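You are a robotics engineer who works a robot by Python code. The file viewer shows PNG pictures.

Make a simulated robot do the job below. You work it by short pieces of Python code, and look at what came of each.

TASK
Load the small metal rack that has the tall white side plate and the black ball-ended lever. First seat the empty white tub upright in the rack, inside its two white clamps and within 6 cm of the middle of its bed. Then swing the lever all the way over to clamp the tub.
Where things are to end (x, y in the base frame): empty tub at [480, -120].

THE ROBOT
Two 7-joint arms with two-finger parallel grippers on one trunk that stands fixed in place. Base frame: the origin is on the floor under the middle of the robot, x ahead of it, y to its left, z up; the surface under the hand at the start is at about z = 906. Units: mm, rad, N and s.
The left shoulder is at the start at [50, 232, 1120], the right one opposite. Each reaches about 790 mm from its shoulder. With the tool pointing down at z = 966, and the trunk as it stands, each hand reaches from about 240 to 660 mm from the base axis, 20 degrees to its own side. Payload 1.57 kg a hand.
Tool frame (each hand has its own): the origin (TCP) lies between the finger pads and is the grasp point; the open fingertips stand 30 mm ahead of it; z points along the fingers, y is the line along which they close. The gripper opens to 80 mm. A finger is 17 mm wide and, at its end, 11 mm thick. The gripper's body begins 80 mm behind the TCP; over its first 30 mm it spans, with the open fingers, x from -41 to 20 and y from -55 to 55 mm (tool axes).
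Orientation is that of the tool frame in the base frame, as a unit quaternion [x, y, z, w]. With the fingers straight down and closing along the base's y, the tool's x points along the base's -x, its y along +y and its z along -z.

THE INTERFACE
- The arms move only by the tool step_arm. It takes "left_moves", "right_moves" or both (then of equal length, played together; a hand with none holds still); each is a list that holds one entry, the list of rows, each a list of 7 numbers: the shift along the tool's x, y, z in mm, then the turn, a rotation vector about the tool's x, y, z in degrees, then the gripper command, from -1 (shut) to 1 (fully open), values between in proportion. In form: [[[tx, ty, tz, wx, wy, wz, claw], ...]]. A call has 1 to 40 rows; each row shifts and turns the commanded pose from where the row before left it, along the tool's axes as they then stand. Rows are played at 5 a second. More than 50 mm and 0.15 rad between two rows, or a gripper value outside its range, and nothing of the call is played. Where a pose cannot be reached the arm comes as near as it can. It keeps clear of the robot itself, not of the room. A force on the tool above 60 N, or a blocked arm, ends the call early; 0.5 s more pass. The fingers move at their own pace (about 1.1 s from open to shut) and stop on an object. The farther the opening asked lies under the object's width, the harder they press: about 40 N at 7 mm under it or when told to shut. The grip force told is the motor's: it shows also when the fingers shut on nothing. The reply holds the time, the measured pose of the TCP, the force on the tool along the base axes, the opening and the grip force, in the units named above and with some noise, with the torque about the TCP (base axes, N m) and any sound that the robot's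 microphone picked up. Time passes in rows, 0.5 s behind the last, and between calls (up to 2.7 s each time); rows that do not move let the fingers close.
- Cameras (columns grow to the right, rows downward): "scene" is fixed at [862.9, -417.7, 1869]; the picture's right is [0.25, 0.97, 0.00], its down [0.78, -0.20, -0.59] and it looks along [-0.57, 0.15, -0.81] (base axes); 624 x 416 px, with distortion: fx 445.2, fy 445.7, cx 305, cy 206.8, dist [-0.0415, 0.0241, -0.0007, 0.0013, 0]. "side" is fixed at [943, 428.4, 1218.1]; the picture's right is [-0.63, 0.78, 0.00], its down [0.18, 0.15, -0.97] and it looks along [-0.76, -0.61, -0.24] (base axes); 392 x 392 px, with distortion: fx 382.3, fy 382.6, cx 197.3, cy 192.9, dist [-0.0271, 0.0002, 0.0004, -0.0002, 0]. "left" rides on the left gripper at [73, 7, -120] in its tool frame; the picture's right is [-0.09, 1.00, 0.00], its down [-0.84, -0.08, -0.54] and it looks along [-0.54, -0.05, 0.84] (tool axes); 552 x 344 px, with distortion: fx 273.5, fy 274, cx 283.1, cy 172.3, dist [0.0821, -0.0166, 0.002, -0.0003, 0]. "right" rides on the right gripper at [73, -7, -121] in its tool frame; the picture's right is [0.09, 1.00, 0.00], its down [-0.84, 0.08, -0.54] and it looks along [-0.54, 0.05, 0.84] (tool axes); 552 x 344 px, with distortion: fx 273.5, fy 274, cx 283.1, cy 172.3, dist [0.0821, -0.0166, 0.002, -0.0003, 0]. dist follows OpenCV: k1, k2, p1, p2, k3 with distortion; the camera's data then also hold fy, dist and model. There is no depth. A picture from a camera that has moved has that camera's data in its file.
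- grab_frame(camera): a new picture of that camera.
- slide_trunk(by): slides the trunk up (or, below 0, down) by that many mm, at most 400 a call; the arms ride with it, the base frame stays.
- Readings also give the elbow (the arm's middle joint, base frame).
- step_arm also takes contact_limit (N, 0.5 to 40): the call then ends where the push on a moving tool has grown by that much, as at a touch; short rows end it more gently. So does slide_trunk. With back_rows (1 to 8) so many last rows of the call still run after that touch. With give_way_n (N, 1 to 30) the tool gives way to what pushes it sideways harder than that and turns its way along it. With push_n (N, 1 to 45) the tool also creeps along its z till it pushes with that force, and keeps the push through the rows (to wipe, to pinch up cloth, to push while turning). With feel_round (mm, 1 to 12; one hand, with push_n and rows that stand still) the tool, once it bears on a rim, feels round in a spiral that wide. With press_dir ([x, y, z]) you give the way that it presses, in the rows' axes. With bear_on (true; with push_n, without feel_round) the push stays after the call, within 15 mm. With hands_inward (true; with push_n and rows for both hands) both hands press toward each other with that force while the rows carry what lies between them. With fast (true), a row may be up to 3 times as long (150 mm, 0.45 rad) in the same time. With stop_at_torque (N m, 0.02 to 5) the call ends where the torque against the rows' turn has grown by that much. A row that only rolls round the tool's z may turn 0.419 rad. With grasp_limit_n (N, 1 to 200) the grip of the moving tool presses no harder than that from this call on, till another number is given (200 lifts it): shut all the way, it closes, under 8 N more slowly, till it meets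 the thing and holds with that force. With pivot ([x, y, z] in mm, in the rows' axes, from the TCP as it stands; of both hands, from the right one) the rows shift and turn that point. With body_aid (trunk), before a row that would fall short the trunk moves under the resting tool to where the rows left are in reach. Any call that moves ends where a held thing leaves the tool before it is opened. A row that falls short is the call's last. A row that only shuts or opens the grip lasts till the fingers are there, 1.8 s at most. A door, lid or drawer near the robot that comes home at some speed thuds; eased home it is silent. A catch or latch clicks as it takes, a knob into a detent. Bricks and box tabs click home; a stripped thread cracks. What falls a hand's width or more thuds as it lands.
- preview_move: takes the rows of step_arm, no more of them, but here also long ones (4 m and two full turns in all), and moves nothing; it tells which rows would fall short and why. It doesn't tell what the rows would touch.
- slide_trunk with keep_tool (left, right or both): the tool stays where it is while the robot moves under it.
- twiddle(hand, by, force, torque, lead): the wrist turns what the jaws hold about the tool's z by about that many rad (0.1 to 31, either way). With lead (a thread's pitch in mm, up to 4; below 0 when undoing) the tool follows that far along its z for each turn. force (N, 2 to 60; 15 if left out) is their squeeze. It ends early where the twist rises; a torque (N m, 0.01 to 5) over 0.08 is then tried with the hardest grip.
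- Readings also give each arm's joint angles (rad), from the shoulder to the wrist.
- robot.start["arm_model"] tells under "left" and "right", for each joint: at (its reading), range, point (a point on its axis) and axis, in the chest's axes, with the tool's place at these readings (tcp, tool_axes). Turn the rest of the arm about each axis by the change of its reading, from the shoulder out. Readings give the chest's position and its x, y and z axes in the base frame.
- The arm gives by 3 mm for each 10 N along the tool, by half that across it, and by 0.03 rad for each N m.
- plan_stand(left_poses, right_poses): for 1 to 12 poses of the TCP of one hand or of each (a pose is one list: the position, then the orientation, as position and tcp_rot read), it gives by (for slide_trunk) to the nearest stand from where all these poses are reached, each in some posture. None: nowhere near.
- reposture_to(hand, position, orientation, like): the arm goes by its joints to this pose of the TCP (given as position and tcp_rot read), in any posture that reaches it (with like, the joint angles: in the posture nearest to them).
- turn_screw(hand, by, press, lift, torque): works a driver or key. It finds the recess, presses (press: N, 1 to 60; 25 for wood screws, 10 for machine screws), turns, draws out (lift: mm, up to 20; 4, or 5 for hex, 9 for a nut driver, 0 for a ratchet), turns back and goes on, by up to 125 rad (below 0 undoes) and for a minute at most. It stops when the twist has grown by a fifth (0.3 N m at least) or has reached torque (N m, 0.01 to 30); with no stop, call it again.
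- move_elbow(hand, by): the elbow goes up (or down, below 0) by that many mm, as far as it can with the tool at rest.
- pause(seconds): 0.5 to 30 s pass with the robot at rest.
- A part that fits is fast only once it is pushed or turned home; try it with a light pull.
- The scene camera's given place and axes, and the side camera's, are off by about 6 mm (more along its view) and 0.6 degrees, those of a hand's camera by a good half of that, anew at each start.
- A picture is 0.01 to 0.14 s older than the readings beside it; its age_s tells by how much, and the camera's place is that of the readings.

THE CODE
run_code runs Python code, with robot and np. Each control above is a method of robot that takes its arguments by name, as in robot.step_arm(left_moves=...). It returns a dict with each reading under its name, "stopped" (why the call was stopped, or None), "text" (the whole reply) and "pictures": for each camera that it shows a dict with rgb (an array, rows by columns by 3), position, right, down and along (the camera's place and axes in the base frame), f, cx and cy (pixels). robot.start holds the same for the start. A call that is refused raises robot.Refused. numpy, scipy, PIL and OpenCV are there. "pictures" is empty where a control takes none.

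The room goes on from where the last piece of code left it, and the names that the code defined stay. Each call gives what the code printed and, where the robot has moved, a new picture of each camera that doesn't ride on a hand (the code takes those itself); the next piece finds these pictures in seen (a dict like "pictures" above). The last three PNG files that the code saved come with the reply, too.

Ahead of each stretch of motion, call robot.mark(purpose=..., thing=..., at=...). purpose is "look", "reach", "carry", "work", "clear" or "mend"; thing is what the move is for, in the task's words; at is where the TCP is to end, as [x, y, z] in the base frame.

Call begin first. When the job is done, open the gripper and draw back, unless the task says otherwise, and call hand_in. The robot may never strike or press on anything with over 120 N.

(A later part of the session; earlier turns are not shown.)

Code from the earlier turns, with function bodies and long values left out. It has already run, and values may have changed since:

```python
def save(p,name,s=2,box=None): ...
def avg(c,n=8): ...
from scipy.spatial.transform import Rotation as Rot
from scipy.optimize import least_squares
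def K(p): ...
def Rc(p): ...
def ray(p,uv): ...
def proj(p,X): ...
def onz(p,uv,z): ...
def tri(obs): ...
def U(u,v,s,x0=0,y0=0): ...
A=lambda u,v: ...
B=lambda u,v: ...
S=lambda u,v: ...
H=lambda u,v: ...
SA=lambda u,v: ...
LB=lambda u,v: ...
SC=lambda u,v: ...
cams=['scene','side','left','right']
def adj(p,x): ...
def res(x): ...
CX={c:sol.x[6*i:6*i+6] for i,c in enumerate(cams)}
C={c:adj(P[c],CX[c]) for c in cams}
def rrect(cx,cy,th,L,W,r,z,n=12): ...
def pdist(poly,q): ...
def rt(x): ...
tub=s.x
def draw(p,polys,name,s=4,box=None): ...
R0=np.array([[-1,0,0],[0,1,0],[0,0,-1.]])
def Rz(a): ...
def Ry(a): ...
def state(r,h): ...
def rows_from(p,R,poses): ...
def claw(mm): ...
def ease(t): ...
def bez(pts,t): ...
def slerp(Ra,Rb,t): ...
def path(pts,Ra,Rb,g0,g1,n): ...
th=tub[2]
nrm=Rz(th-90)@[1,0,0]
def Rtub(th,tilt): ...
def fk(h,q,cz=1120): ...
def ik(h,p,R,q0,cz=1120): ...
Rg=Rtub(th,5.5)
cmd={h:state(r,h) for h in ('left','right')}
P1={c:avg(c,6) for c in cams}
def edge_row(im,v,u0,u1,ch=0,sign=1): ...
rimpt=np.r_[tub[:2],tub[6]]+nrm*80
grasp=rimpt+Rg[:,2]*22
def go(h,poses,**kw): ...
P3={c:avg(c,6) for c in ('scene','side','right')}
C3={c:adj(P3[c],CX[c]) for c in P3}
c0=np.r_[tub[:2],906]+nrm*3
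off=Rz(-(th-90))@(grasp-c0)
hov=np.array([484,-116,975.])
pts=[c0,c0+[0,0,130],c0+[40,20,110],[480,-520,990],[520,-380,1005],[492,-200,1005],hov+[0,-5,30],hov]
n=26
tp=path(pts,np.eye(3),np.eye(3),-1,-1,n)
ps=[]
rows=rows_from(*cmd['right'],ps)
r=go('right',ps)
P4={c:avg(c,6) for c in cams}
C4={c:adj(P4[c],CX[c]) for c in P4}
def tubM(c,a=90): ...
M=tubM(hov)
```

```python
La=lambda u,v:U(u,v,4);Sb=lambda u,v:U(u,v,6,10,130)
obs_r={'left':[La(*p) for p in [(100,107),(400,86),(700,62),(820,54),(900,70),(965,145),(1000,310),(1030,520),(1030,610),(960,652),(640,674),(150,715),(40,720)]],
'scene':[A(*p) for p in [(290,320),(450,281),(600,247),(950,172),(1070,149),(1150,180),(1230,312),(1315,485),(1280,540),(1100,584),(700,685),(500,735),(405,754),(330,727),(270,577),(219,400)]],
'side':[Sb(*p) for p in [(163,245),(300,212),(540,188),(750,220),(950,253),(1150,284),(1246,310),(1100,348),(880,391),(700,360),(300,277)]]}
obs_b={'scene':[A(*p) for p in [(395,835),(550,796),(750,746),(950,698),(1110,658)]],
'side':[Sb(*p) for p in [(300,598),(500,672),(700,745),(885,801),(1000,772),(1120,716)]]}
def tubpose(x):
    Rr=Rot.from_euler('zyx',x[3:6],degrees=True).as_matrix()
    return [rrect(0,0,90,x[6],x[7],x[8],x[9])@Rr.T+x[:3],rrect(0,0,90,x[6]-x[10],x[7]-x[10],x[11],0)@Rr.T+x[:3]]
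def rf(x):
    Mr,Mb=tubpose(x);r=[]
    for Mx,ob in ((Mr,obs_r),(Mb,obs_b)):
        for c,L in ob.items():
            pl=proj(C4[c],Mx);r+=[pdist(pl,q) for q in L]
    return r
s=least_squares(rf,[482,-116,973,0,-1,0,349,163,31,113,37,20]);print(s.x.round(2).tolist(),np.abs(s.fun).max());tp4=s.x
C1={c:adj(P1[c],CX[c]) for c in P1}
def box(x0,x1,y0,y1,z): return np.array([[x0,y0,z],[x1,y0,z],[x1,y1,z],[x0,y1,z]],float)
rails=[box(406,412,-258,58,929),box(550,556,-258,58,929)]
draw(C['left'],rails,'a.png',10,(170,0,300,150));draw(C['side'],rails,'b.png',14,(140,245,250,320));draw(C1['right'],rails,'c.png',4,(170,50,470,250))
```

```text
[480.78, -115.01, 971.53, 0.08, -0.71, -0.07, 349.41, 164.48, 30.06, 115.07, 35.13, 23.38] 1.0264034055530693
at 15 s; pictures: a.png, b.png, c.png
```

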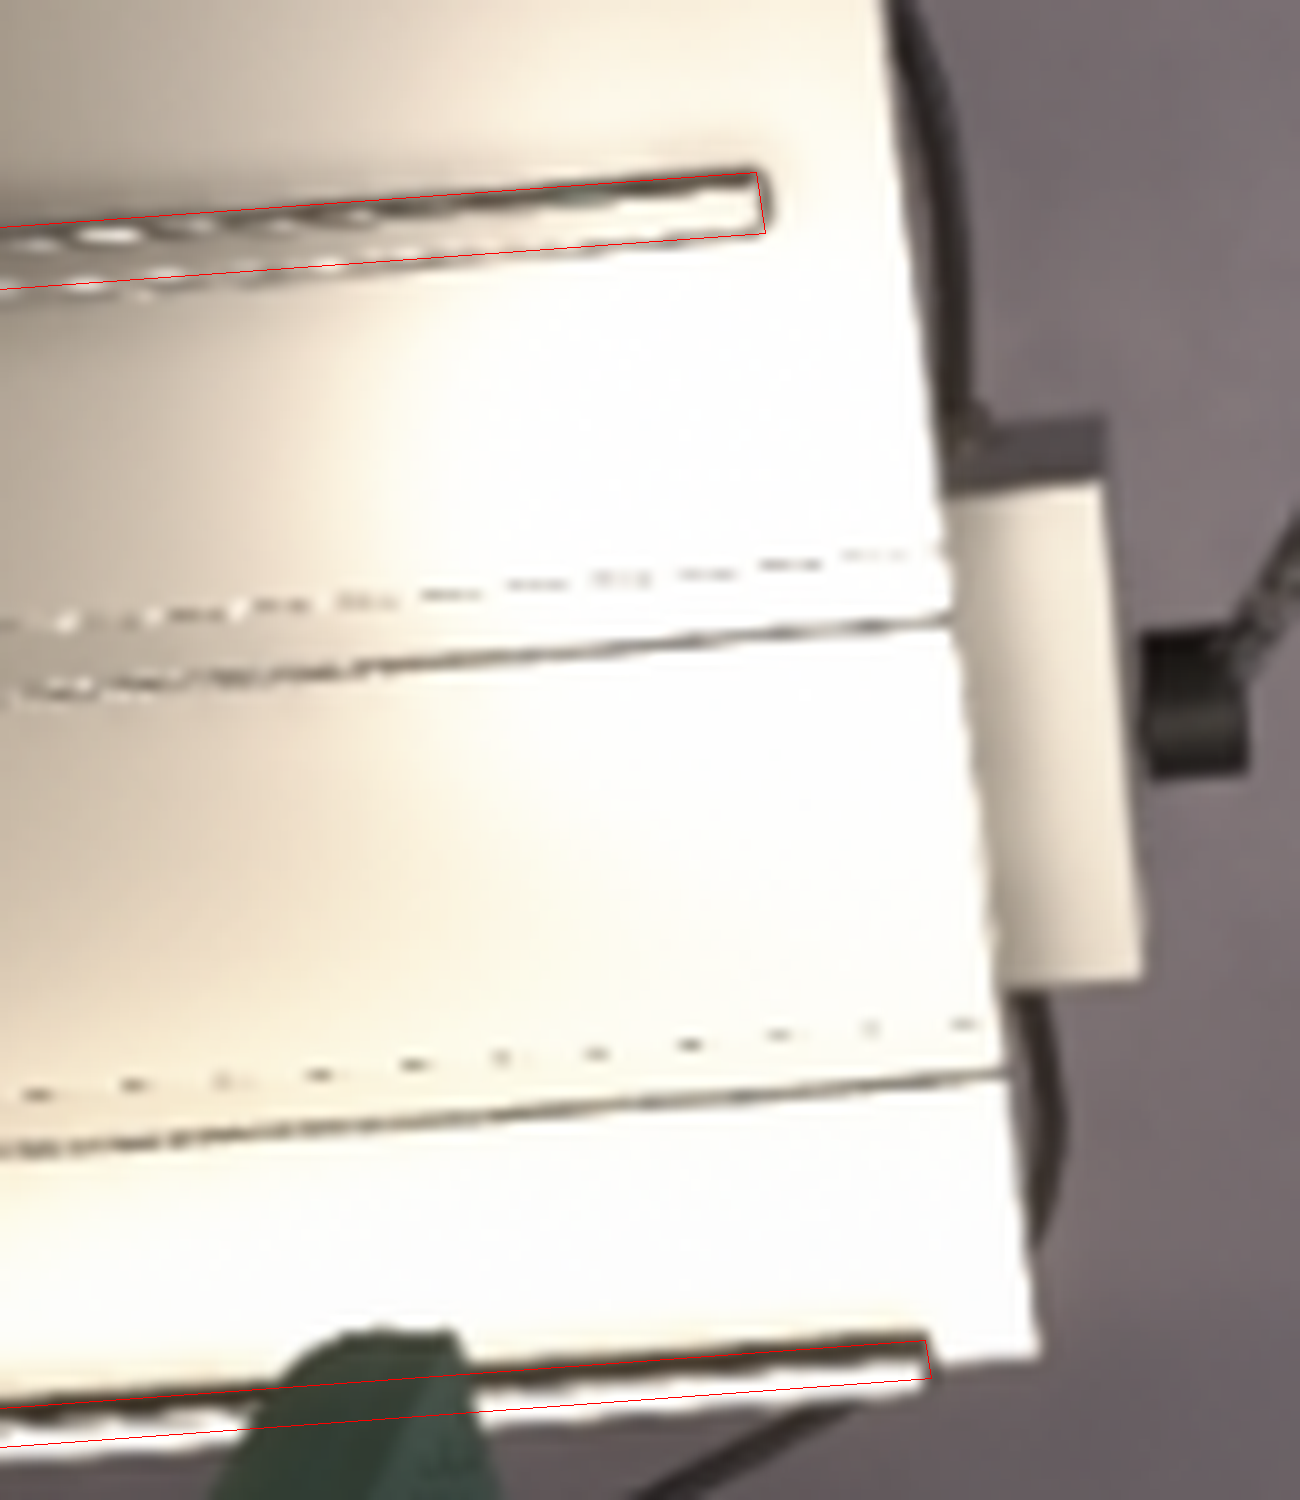

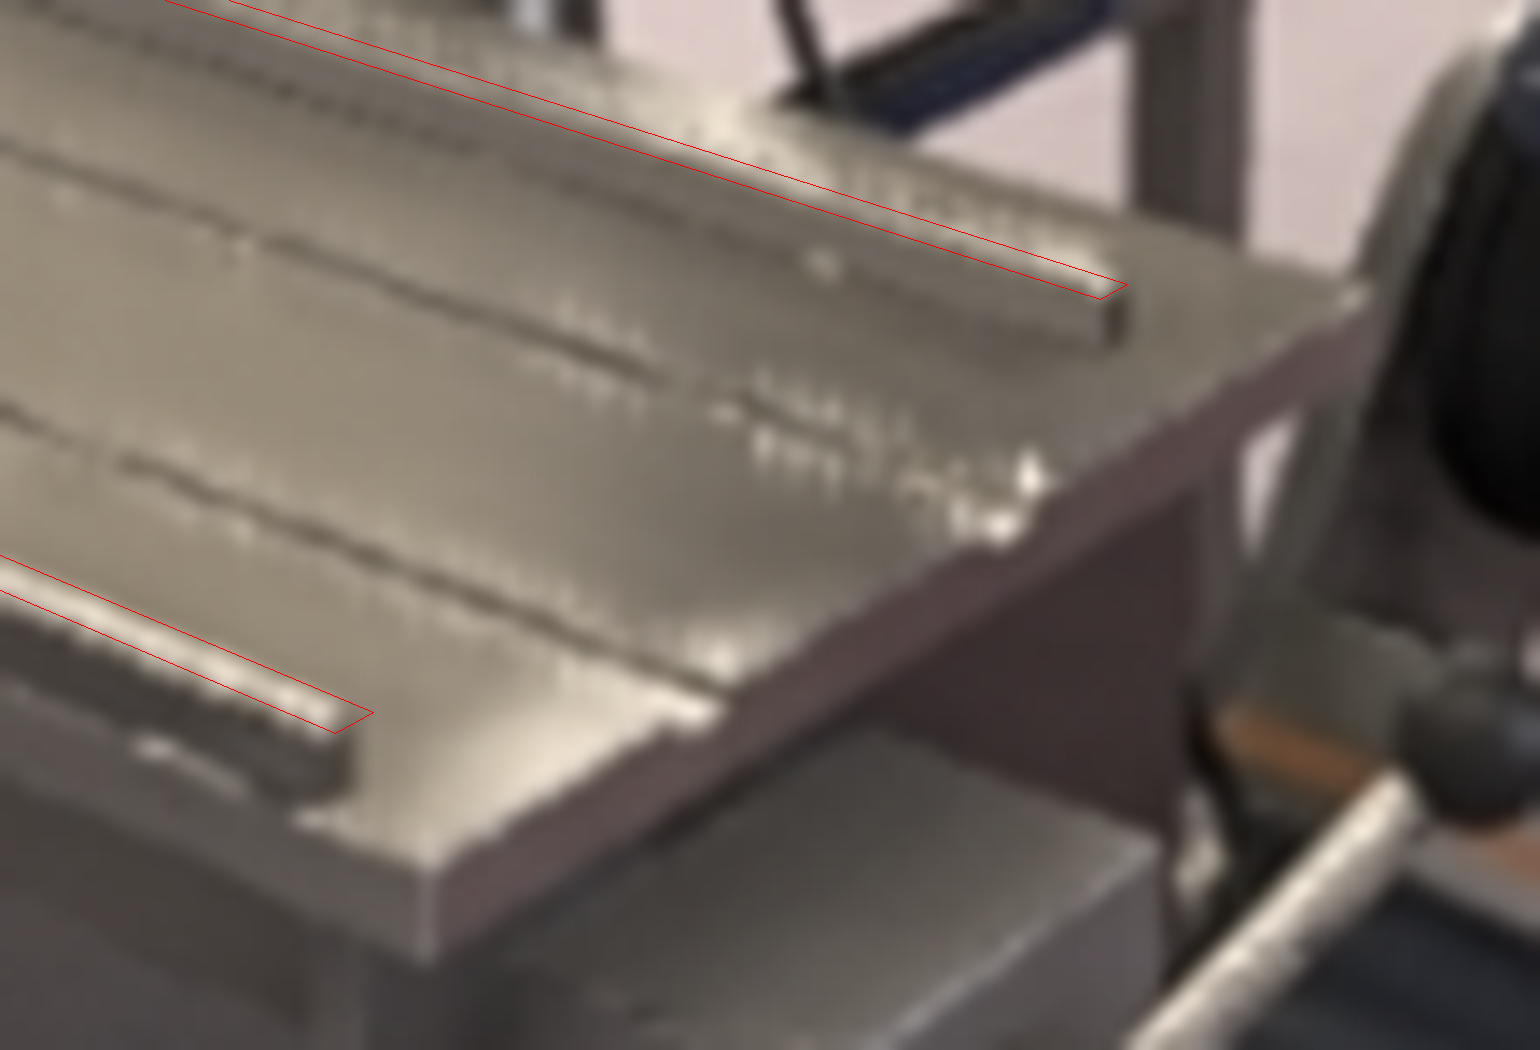

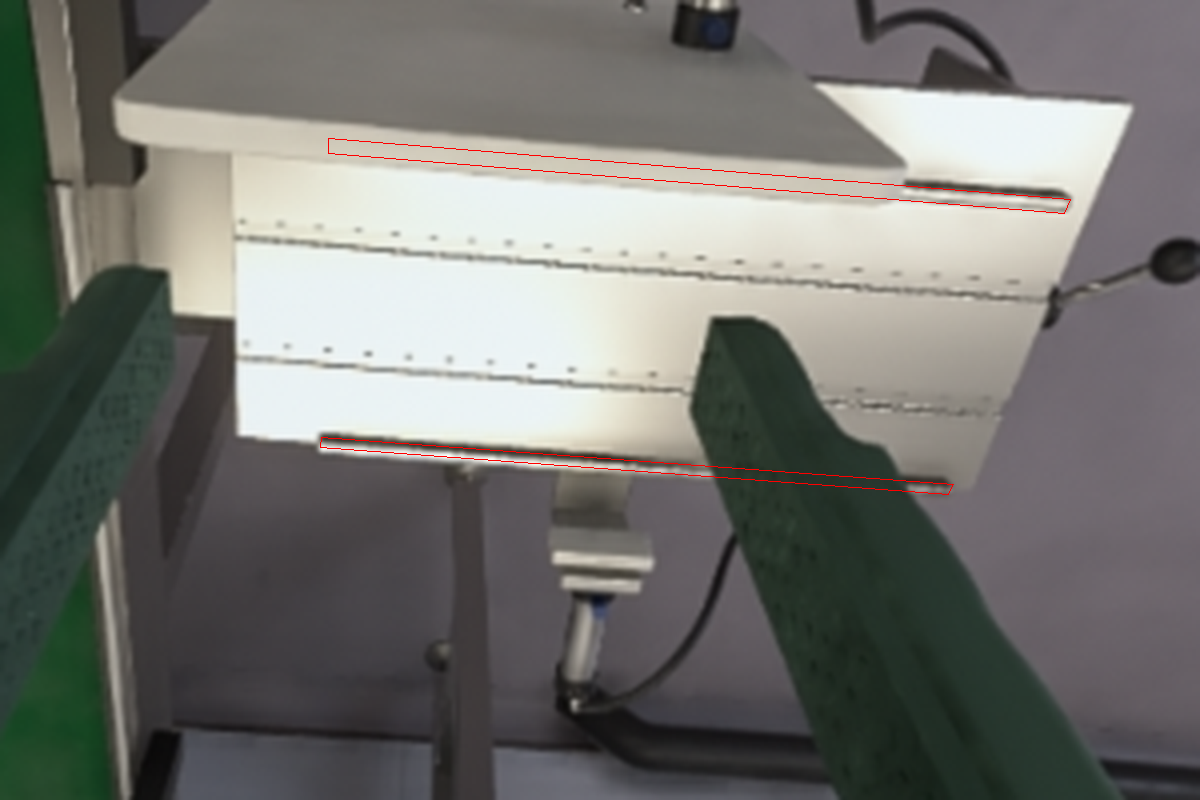

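```python
p,R=cmd['right'];cb=tp4[:3].copy()
Rn=Ry(.6)@R
end=np.array([482.5,-116,919-4])+Ry(.6)@(p-cb)
n=12;ps=[]
for i in range(1,n+1):
    u=ease(min(1,i/5));q=p+(end-p)*u;q[2]=p[2]+(end[2]-p[2])*(1-(1-i/n)**1.35);ps.append((q,slerp(R,Rn,u),-1))
robot.mark(purpose='carry',thing='empty white tub',at=[float(v) for v in end+[0,0,4]])
r=go('right',ps,contact_limit=5);r5=r
P5={c:avg(c,6) for c in cams};C5={c:adj(P5[c],CX[c]) for c in P5}
M=tubpose(np.r_[482.5,-116,919,0,0,0,tp4[6:]])
draw(C5['left'],M,'a.png',4,(0,0,330,200));draw(C5['side'],M,'b.png',6,(10,130,260,340));draw(C5['scene'],M,'c.png',6,(280,190,510,400))
```

```text
stopped stopped in row 12 (right hand): the force on the tool changed by as much as was asked; the commanded pose now lies on the row's line, as far along as the tool got
t: 17.9
right_position: [562.2, -118.7, 1015.5]
right_tcp_rot: [0.706, 0.706, -0.04, -0.041]
right_contact_force: [-0.7, 0.3, -0.9]
right_ft_torque: [0.05, -0.03, -0.02]
right_opening: 9.7
right_finger_force: 39.7
right_joint angles: [1.698, 0.176, -1.868, 0.822, -1.223, 1.55, -0.962]
right_elbow: [341.9, -266.6, 1250.2]
right joints allow a turn about the tool's z of: [4.014, -1.92]
trunk travel left (down, up): [-388.0, 54.0]
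chest position: [-0.3, -0.4, 1219.8]
chest axes: [[1.0, 0.0, 0.0], [0.0, 1.0, 0.0], [0.0, 0.0, 1.0]]
stopped in row 12 (right hand): the force on the tool changed by as much as was asked; the commanded pose now lies on the row's line, as far along as the tool got
aim [ 561.6 -117.  1008.4]
at 18 s; pictures: scene, side, a.png, b.png, c.png
```

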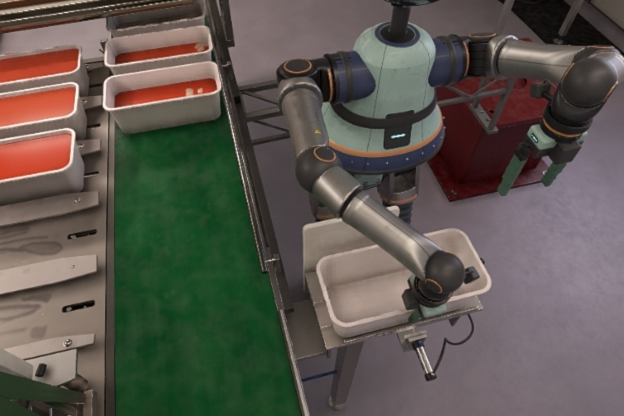

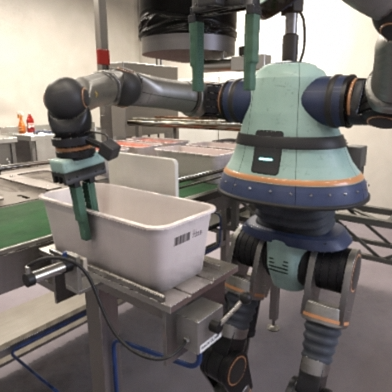

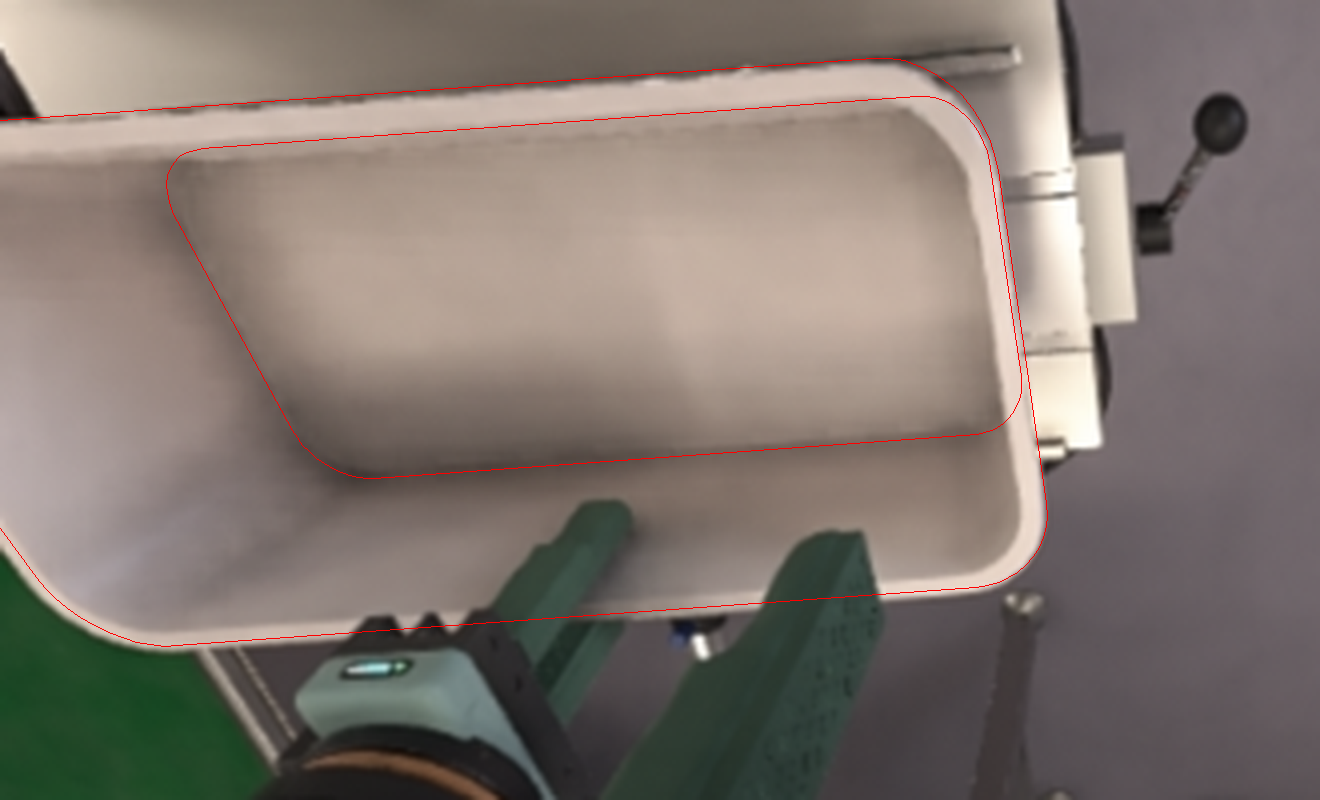

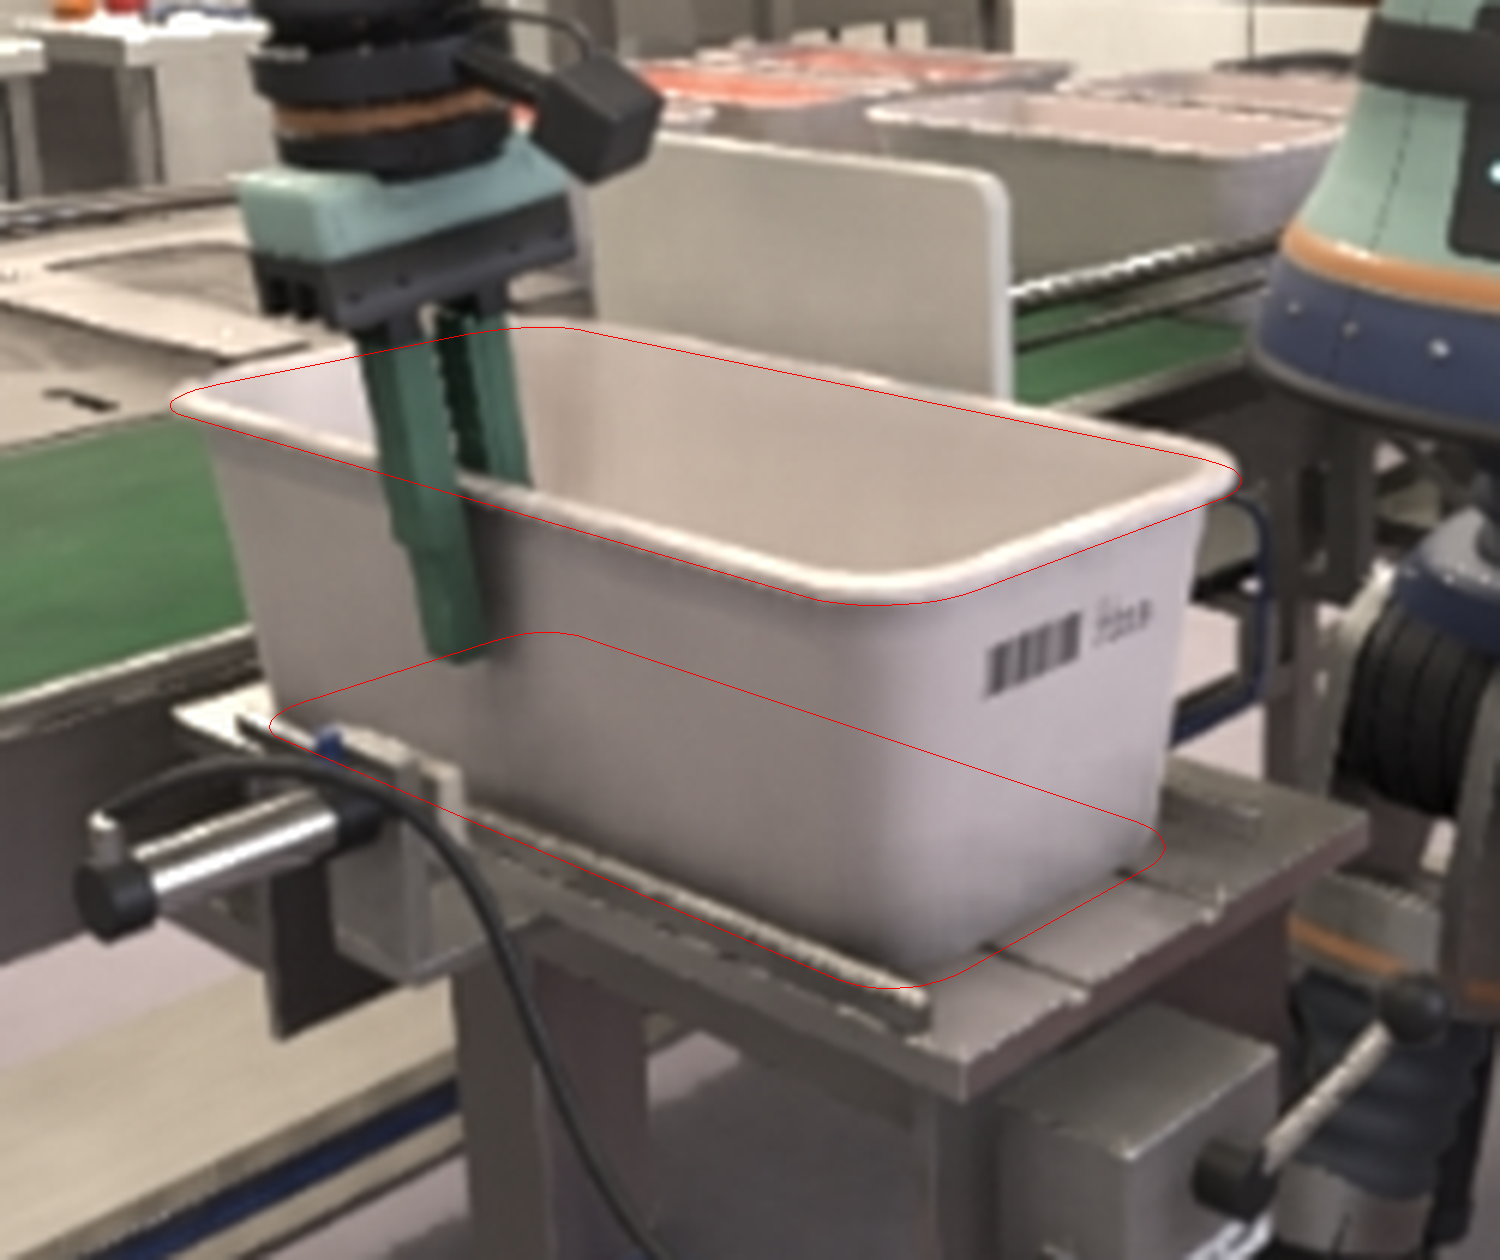

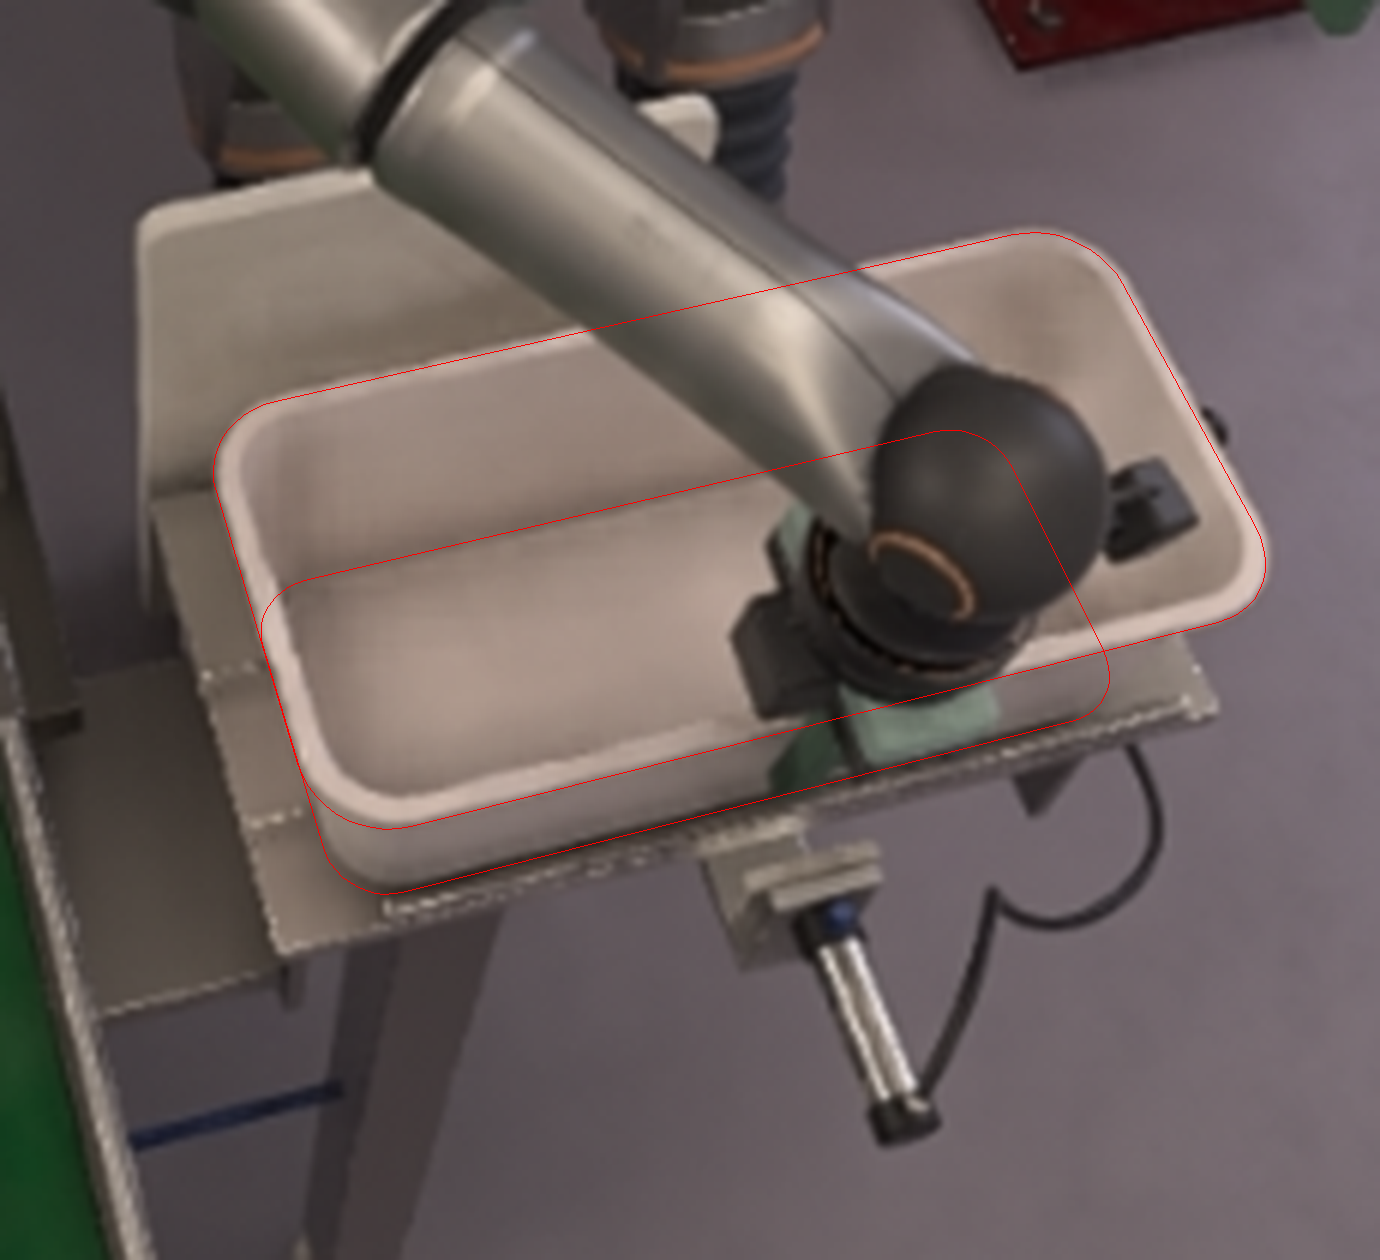

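```python
def Rx(a): return Rot.from_euler('x',a,degrees=True).as_matrix()
p,R=cmd['right'];g=claw(36)
up=np.array([520,-190,1180.])
pr=[(p,R,g)]+path([p,p-R[:,2]*110,p+[5,0,160],up],R,R,g,g,10)
ball=np.array([438.7,132.2,903.1]);RL=Rx(-10)@R0;print(RL[:,2])
pl,Rl=state(r,'left');cmd['left']=(pl,Rl)
preL=ball-RL[:,2]*75
pL=path([pl,[450,150,1180],preL-RL[:,2]*80,preL],Rl,RL,1,claw(48),13)
print(robot.preview_move(right_moves=[rows_from(p,R,pr)])['text']);print(robot.preview_move(left_moves=[rows_from(pl,Rl,pL)])['text'])
robot.mark(purpose='clear',thing='empty white tub',at=up.tolist())
r=go('right',pr)
P6={c:avg(c,6) for c in ('scene','side','left')};C6={c:adj(P6[c],CX[c]) for c in P6}
M=tubpose(np.r_[482.5,-118,919,0,0,0,tp4[6:]])
draw(C6['left'],M,'a.png',4,(0,0,330,200));draw(C6['side'],M,'b.png',6,(10,130,260,340));draw(C6['scene'],M,'c.png',6,(280,190,510,400))
```

```text
[ 0.  -0.2 -1. ]
every row is in reach
every row is in reach
stopped None
t: 20.9
right_position: [516.3, -185.8, 1180.5]
right_tcp_rot: [0.707, 0.706, -0.037, -0.036]
right_contact_force: [-0.1, -0.1, 0.4]
right_ft_torque: [0.0, -0.04, -0.04]
right_opening: 35.4
right_finger_force: 0.1
right_joint angles: [2.004, 0.429, -1.768, 1.068, -1.159, 1.831, -0.925]
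right_elbow: [302.3, -337.7, 1331.3]
right joints allow a turn about the tool's z of: [4.189, -2.094]
trunk travel left (down, up): [-388.0, 54.0]
chest position: [-0.3, -0.4, 1219.8]
chest axes: [[1.0, 0.0, 0.0], [0.0, 1.0, 0.0], [0.0, 0.0, 1.0]]
aim [ 520. -190. 1180.]
at 21 s; pictures: scene, side, a.png, b.png, c.png
```

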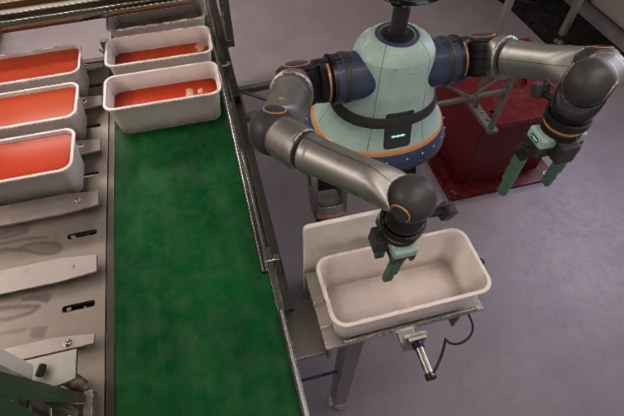

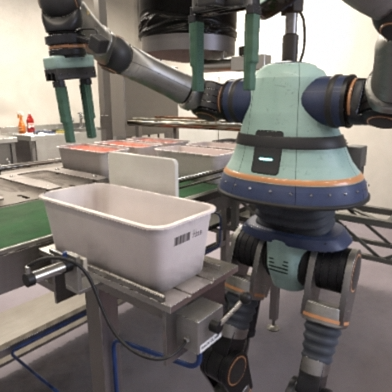

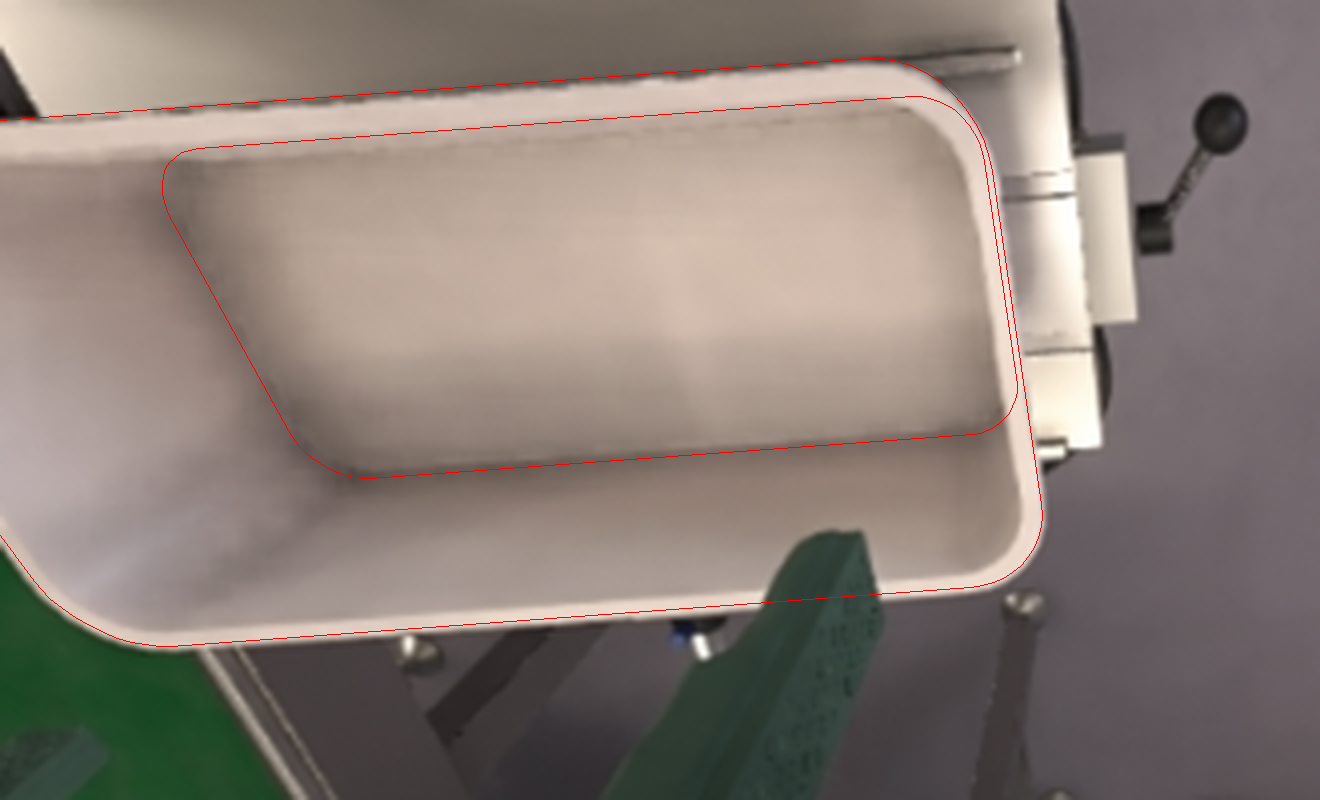

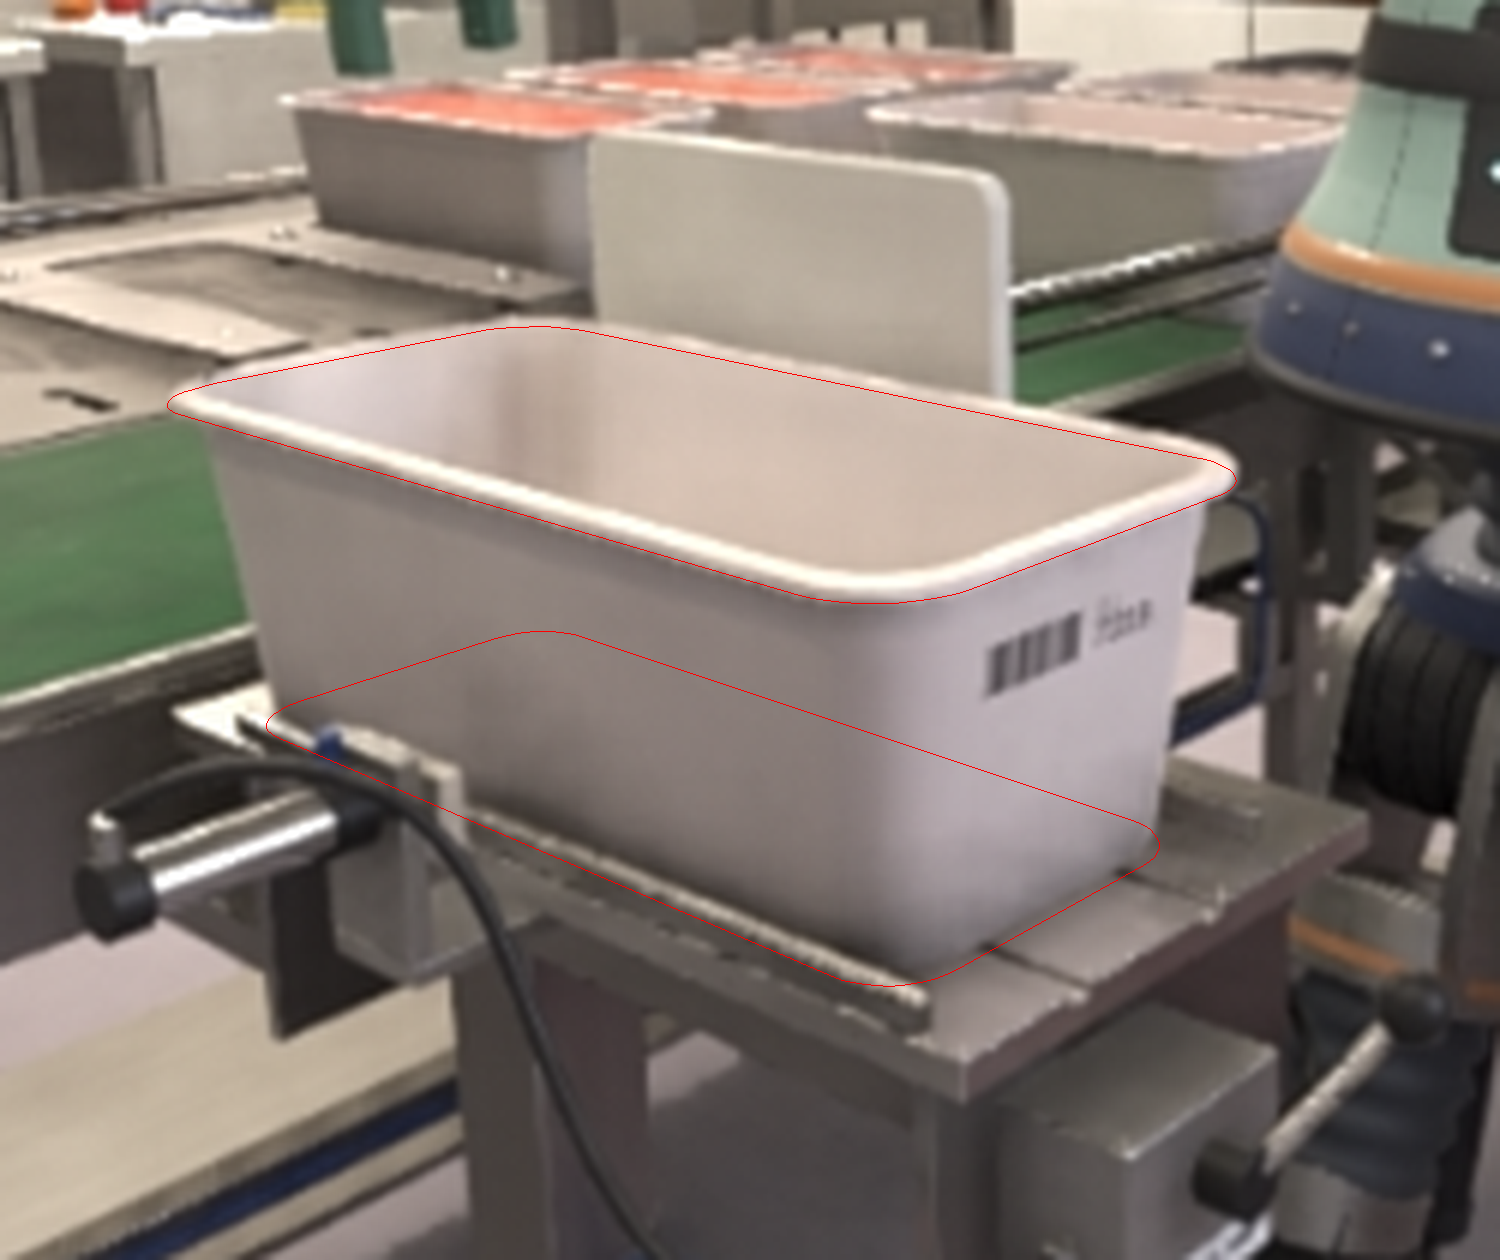

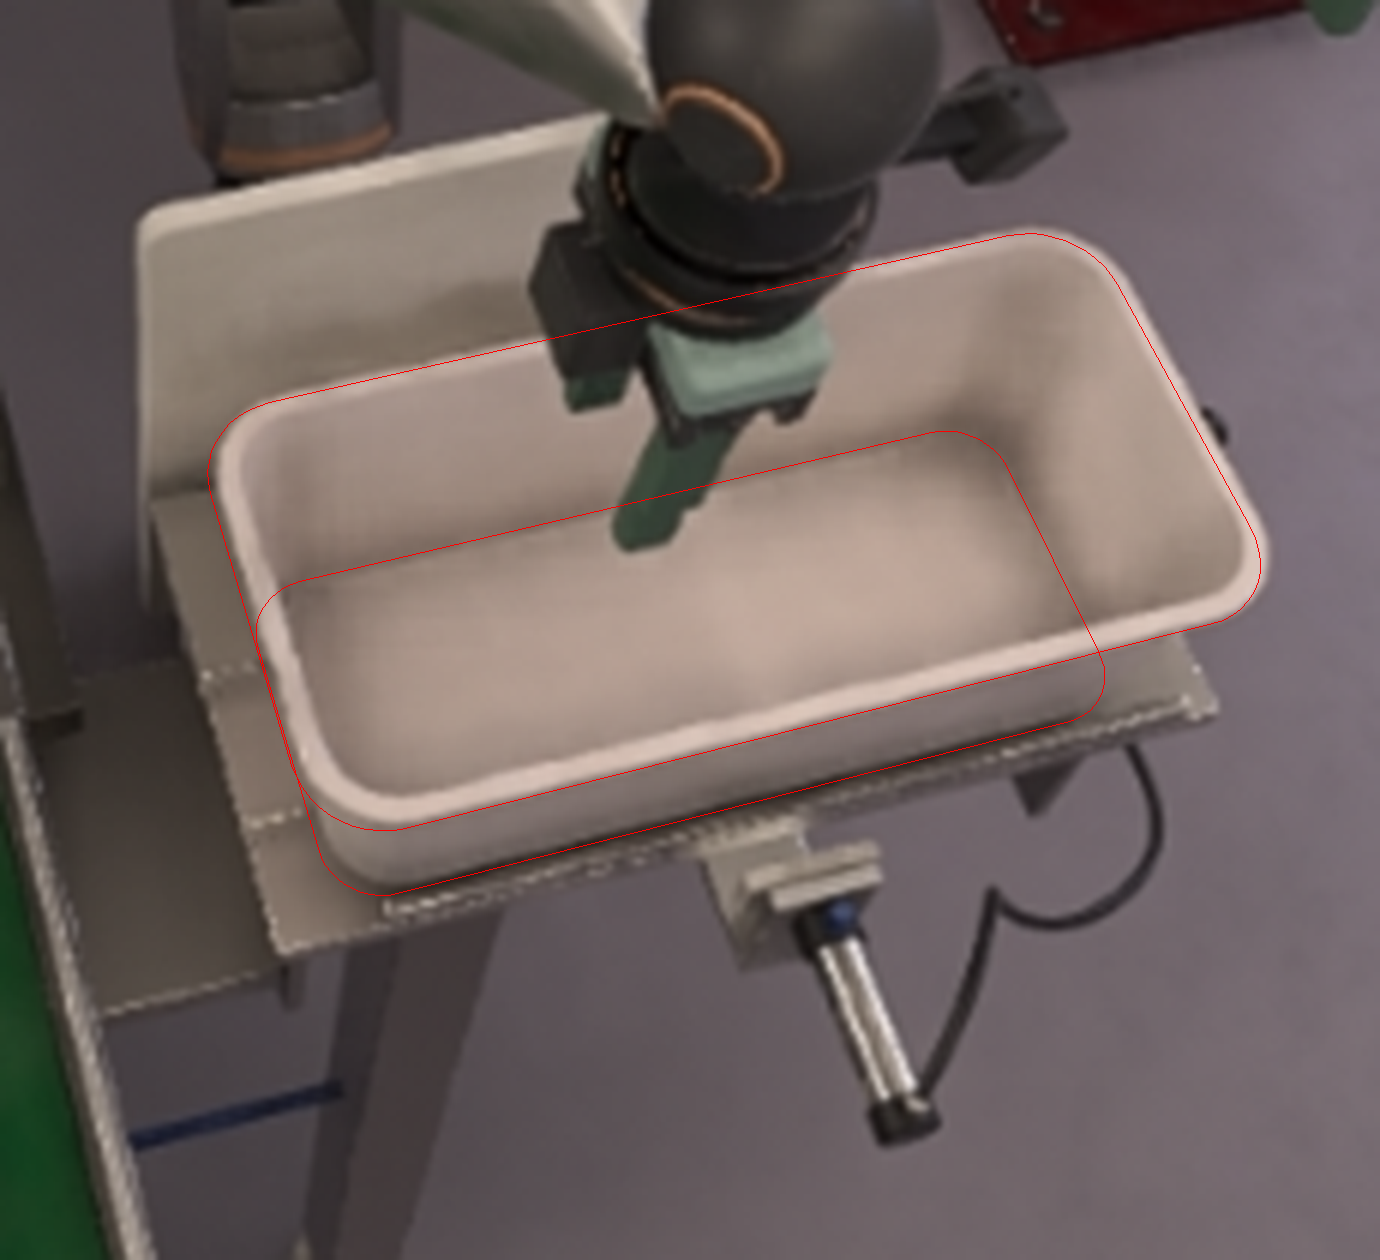

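```python
robot.mark(purpose='reach',thing='black ball-ended lever',at=[float(v) for v in ball-RL[:,2]*14])
r=go('left',pL);r7=r
P7={c:avg(c,6) for c in ('scene','side','left')};C7={c:adj(P7[c],CX[c]) for c in P7}
p,R=state(r,'left');hub=np.array([482.1,110.7,859.9])
tips=[[p+R@[x,y*r['left_opening']/2,30]] for y in (-1,1) for x in (8.5,-8.5)]
draw(P7['left'],[[ball],[hub]]+tips,'a.png',5,(130,20,420,280));draw(C7['side'],[[ball],[hub]]+tips,'b.png',8,(150,190,320,380))
```

```text
stopped None
t: 23.8
left_position: [438.8, 145.2, 974.8]
left_tcp_rot: [-0.001, 0.996, -0.088, 0.0]
left_contact_force: [-0.7, 1.5, 0.8]
left_ft_torque: [-0.04, 0.0, -0.01]
left_opening: 49.1
left_finger_force: 0.1
left_joint angles: [1.618, 0.737, -1.759, 1.789, -1.478, 1.26, -2.115]
left_elbow: [281.8, 413.5, 1225.8]
left joints allow a turn about the tool's z of: [0.873, -5.061]
trunk travel left (down, up): [-388.0, 54.0]
chest position: [0.1, 0.0, 1220.8]
chest axes: [[1.0, 0.0, 0.0], [0.0, 1.0, 0.0], [0.0, 0.0, 1.0]]
aim [438.7 145.2 977. ]
at 24 s; pictures: scene, side, a.png, b.png
```

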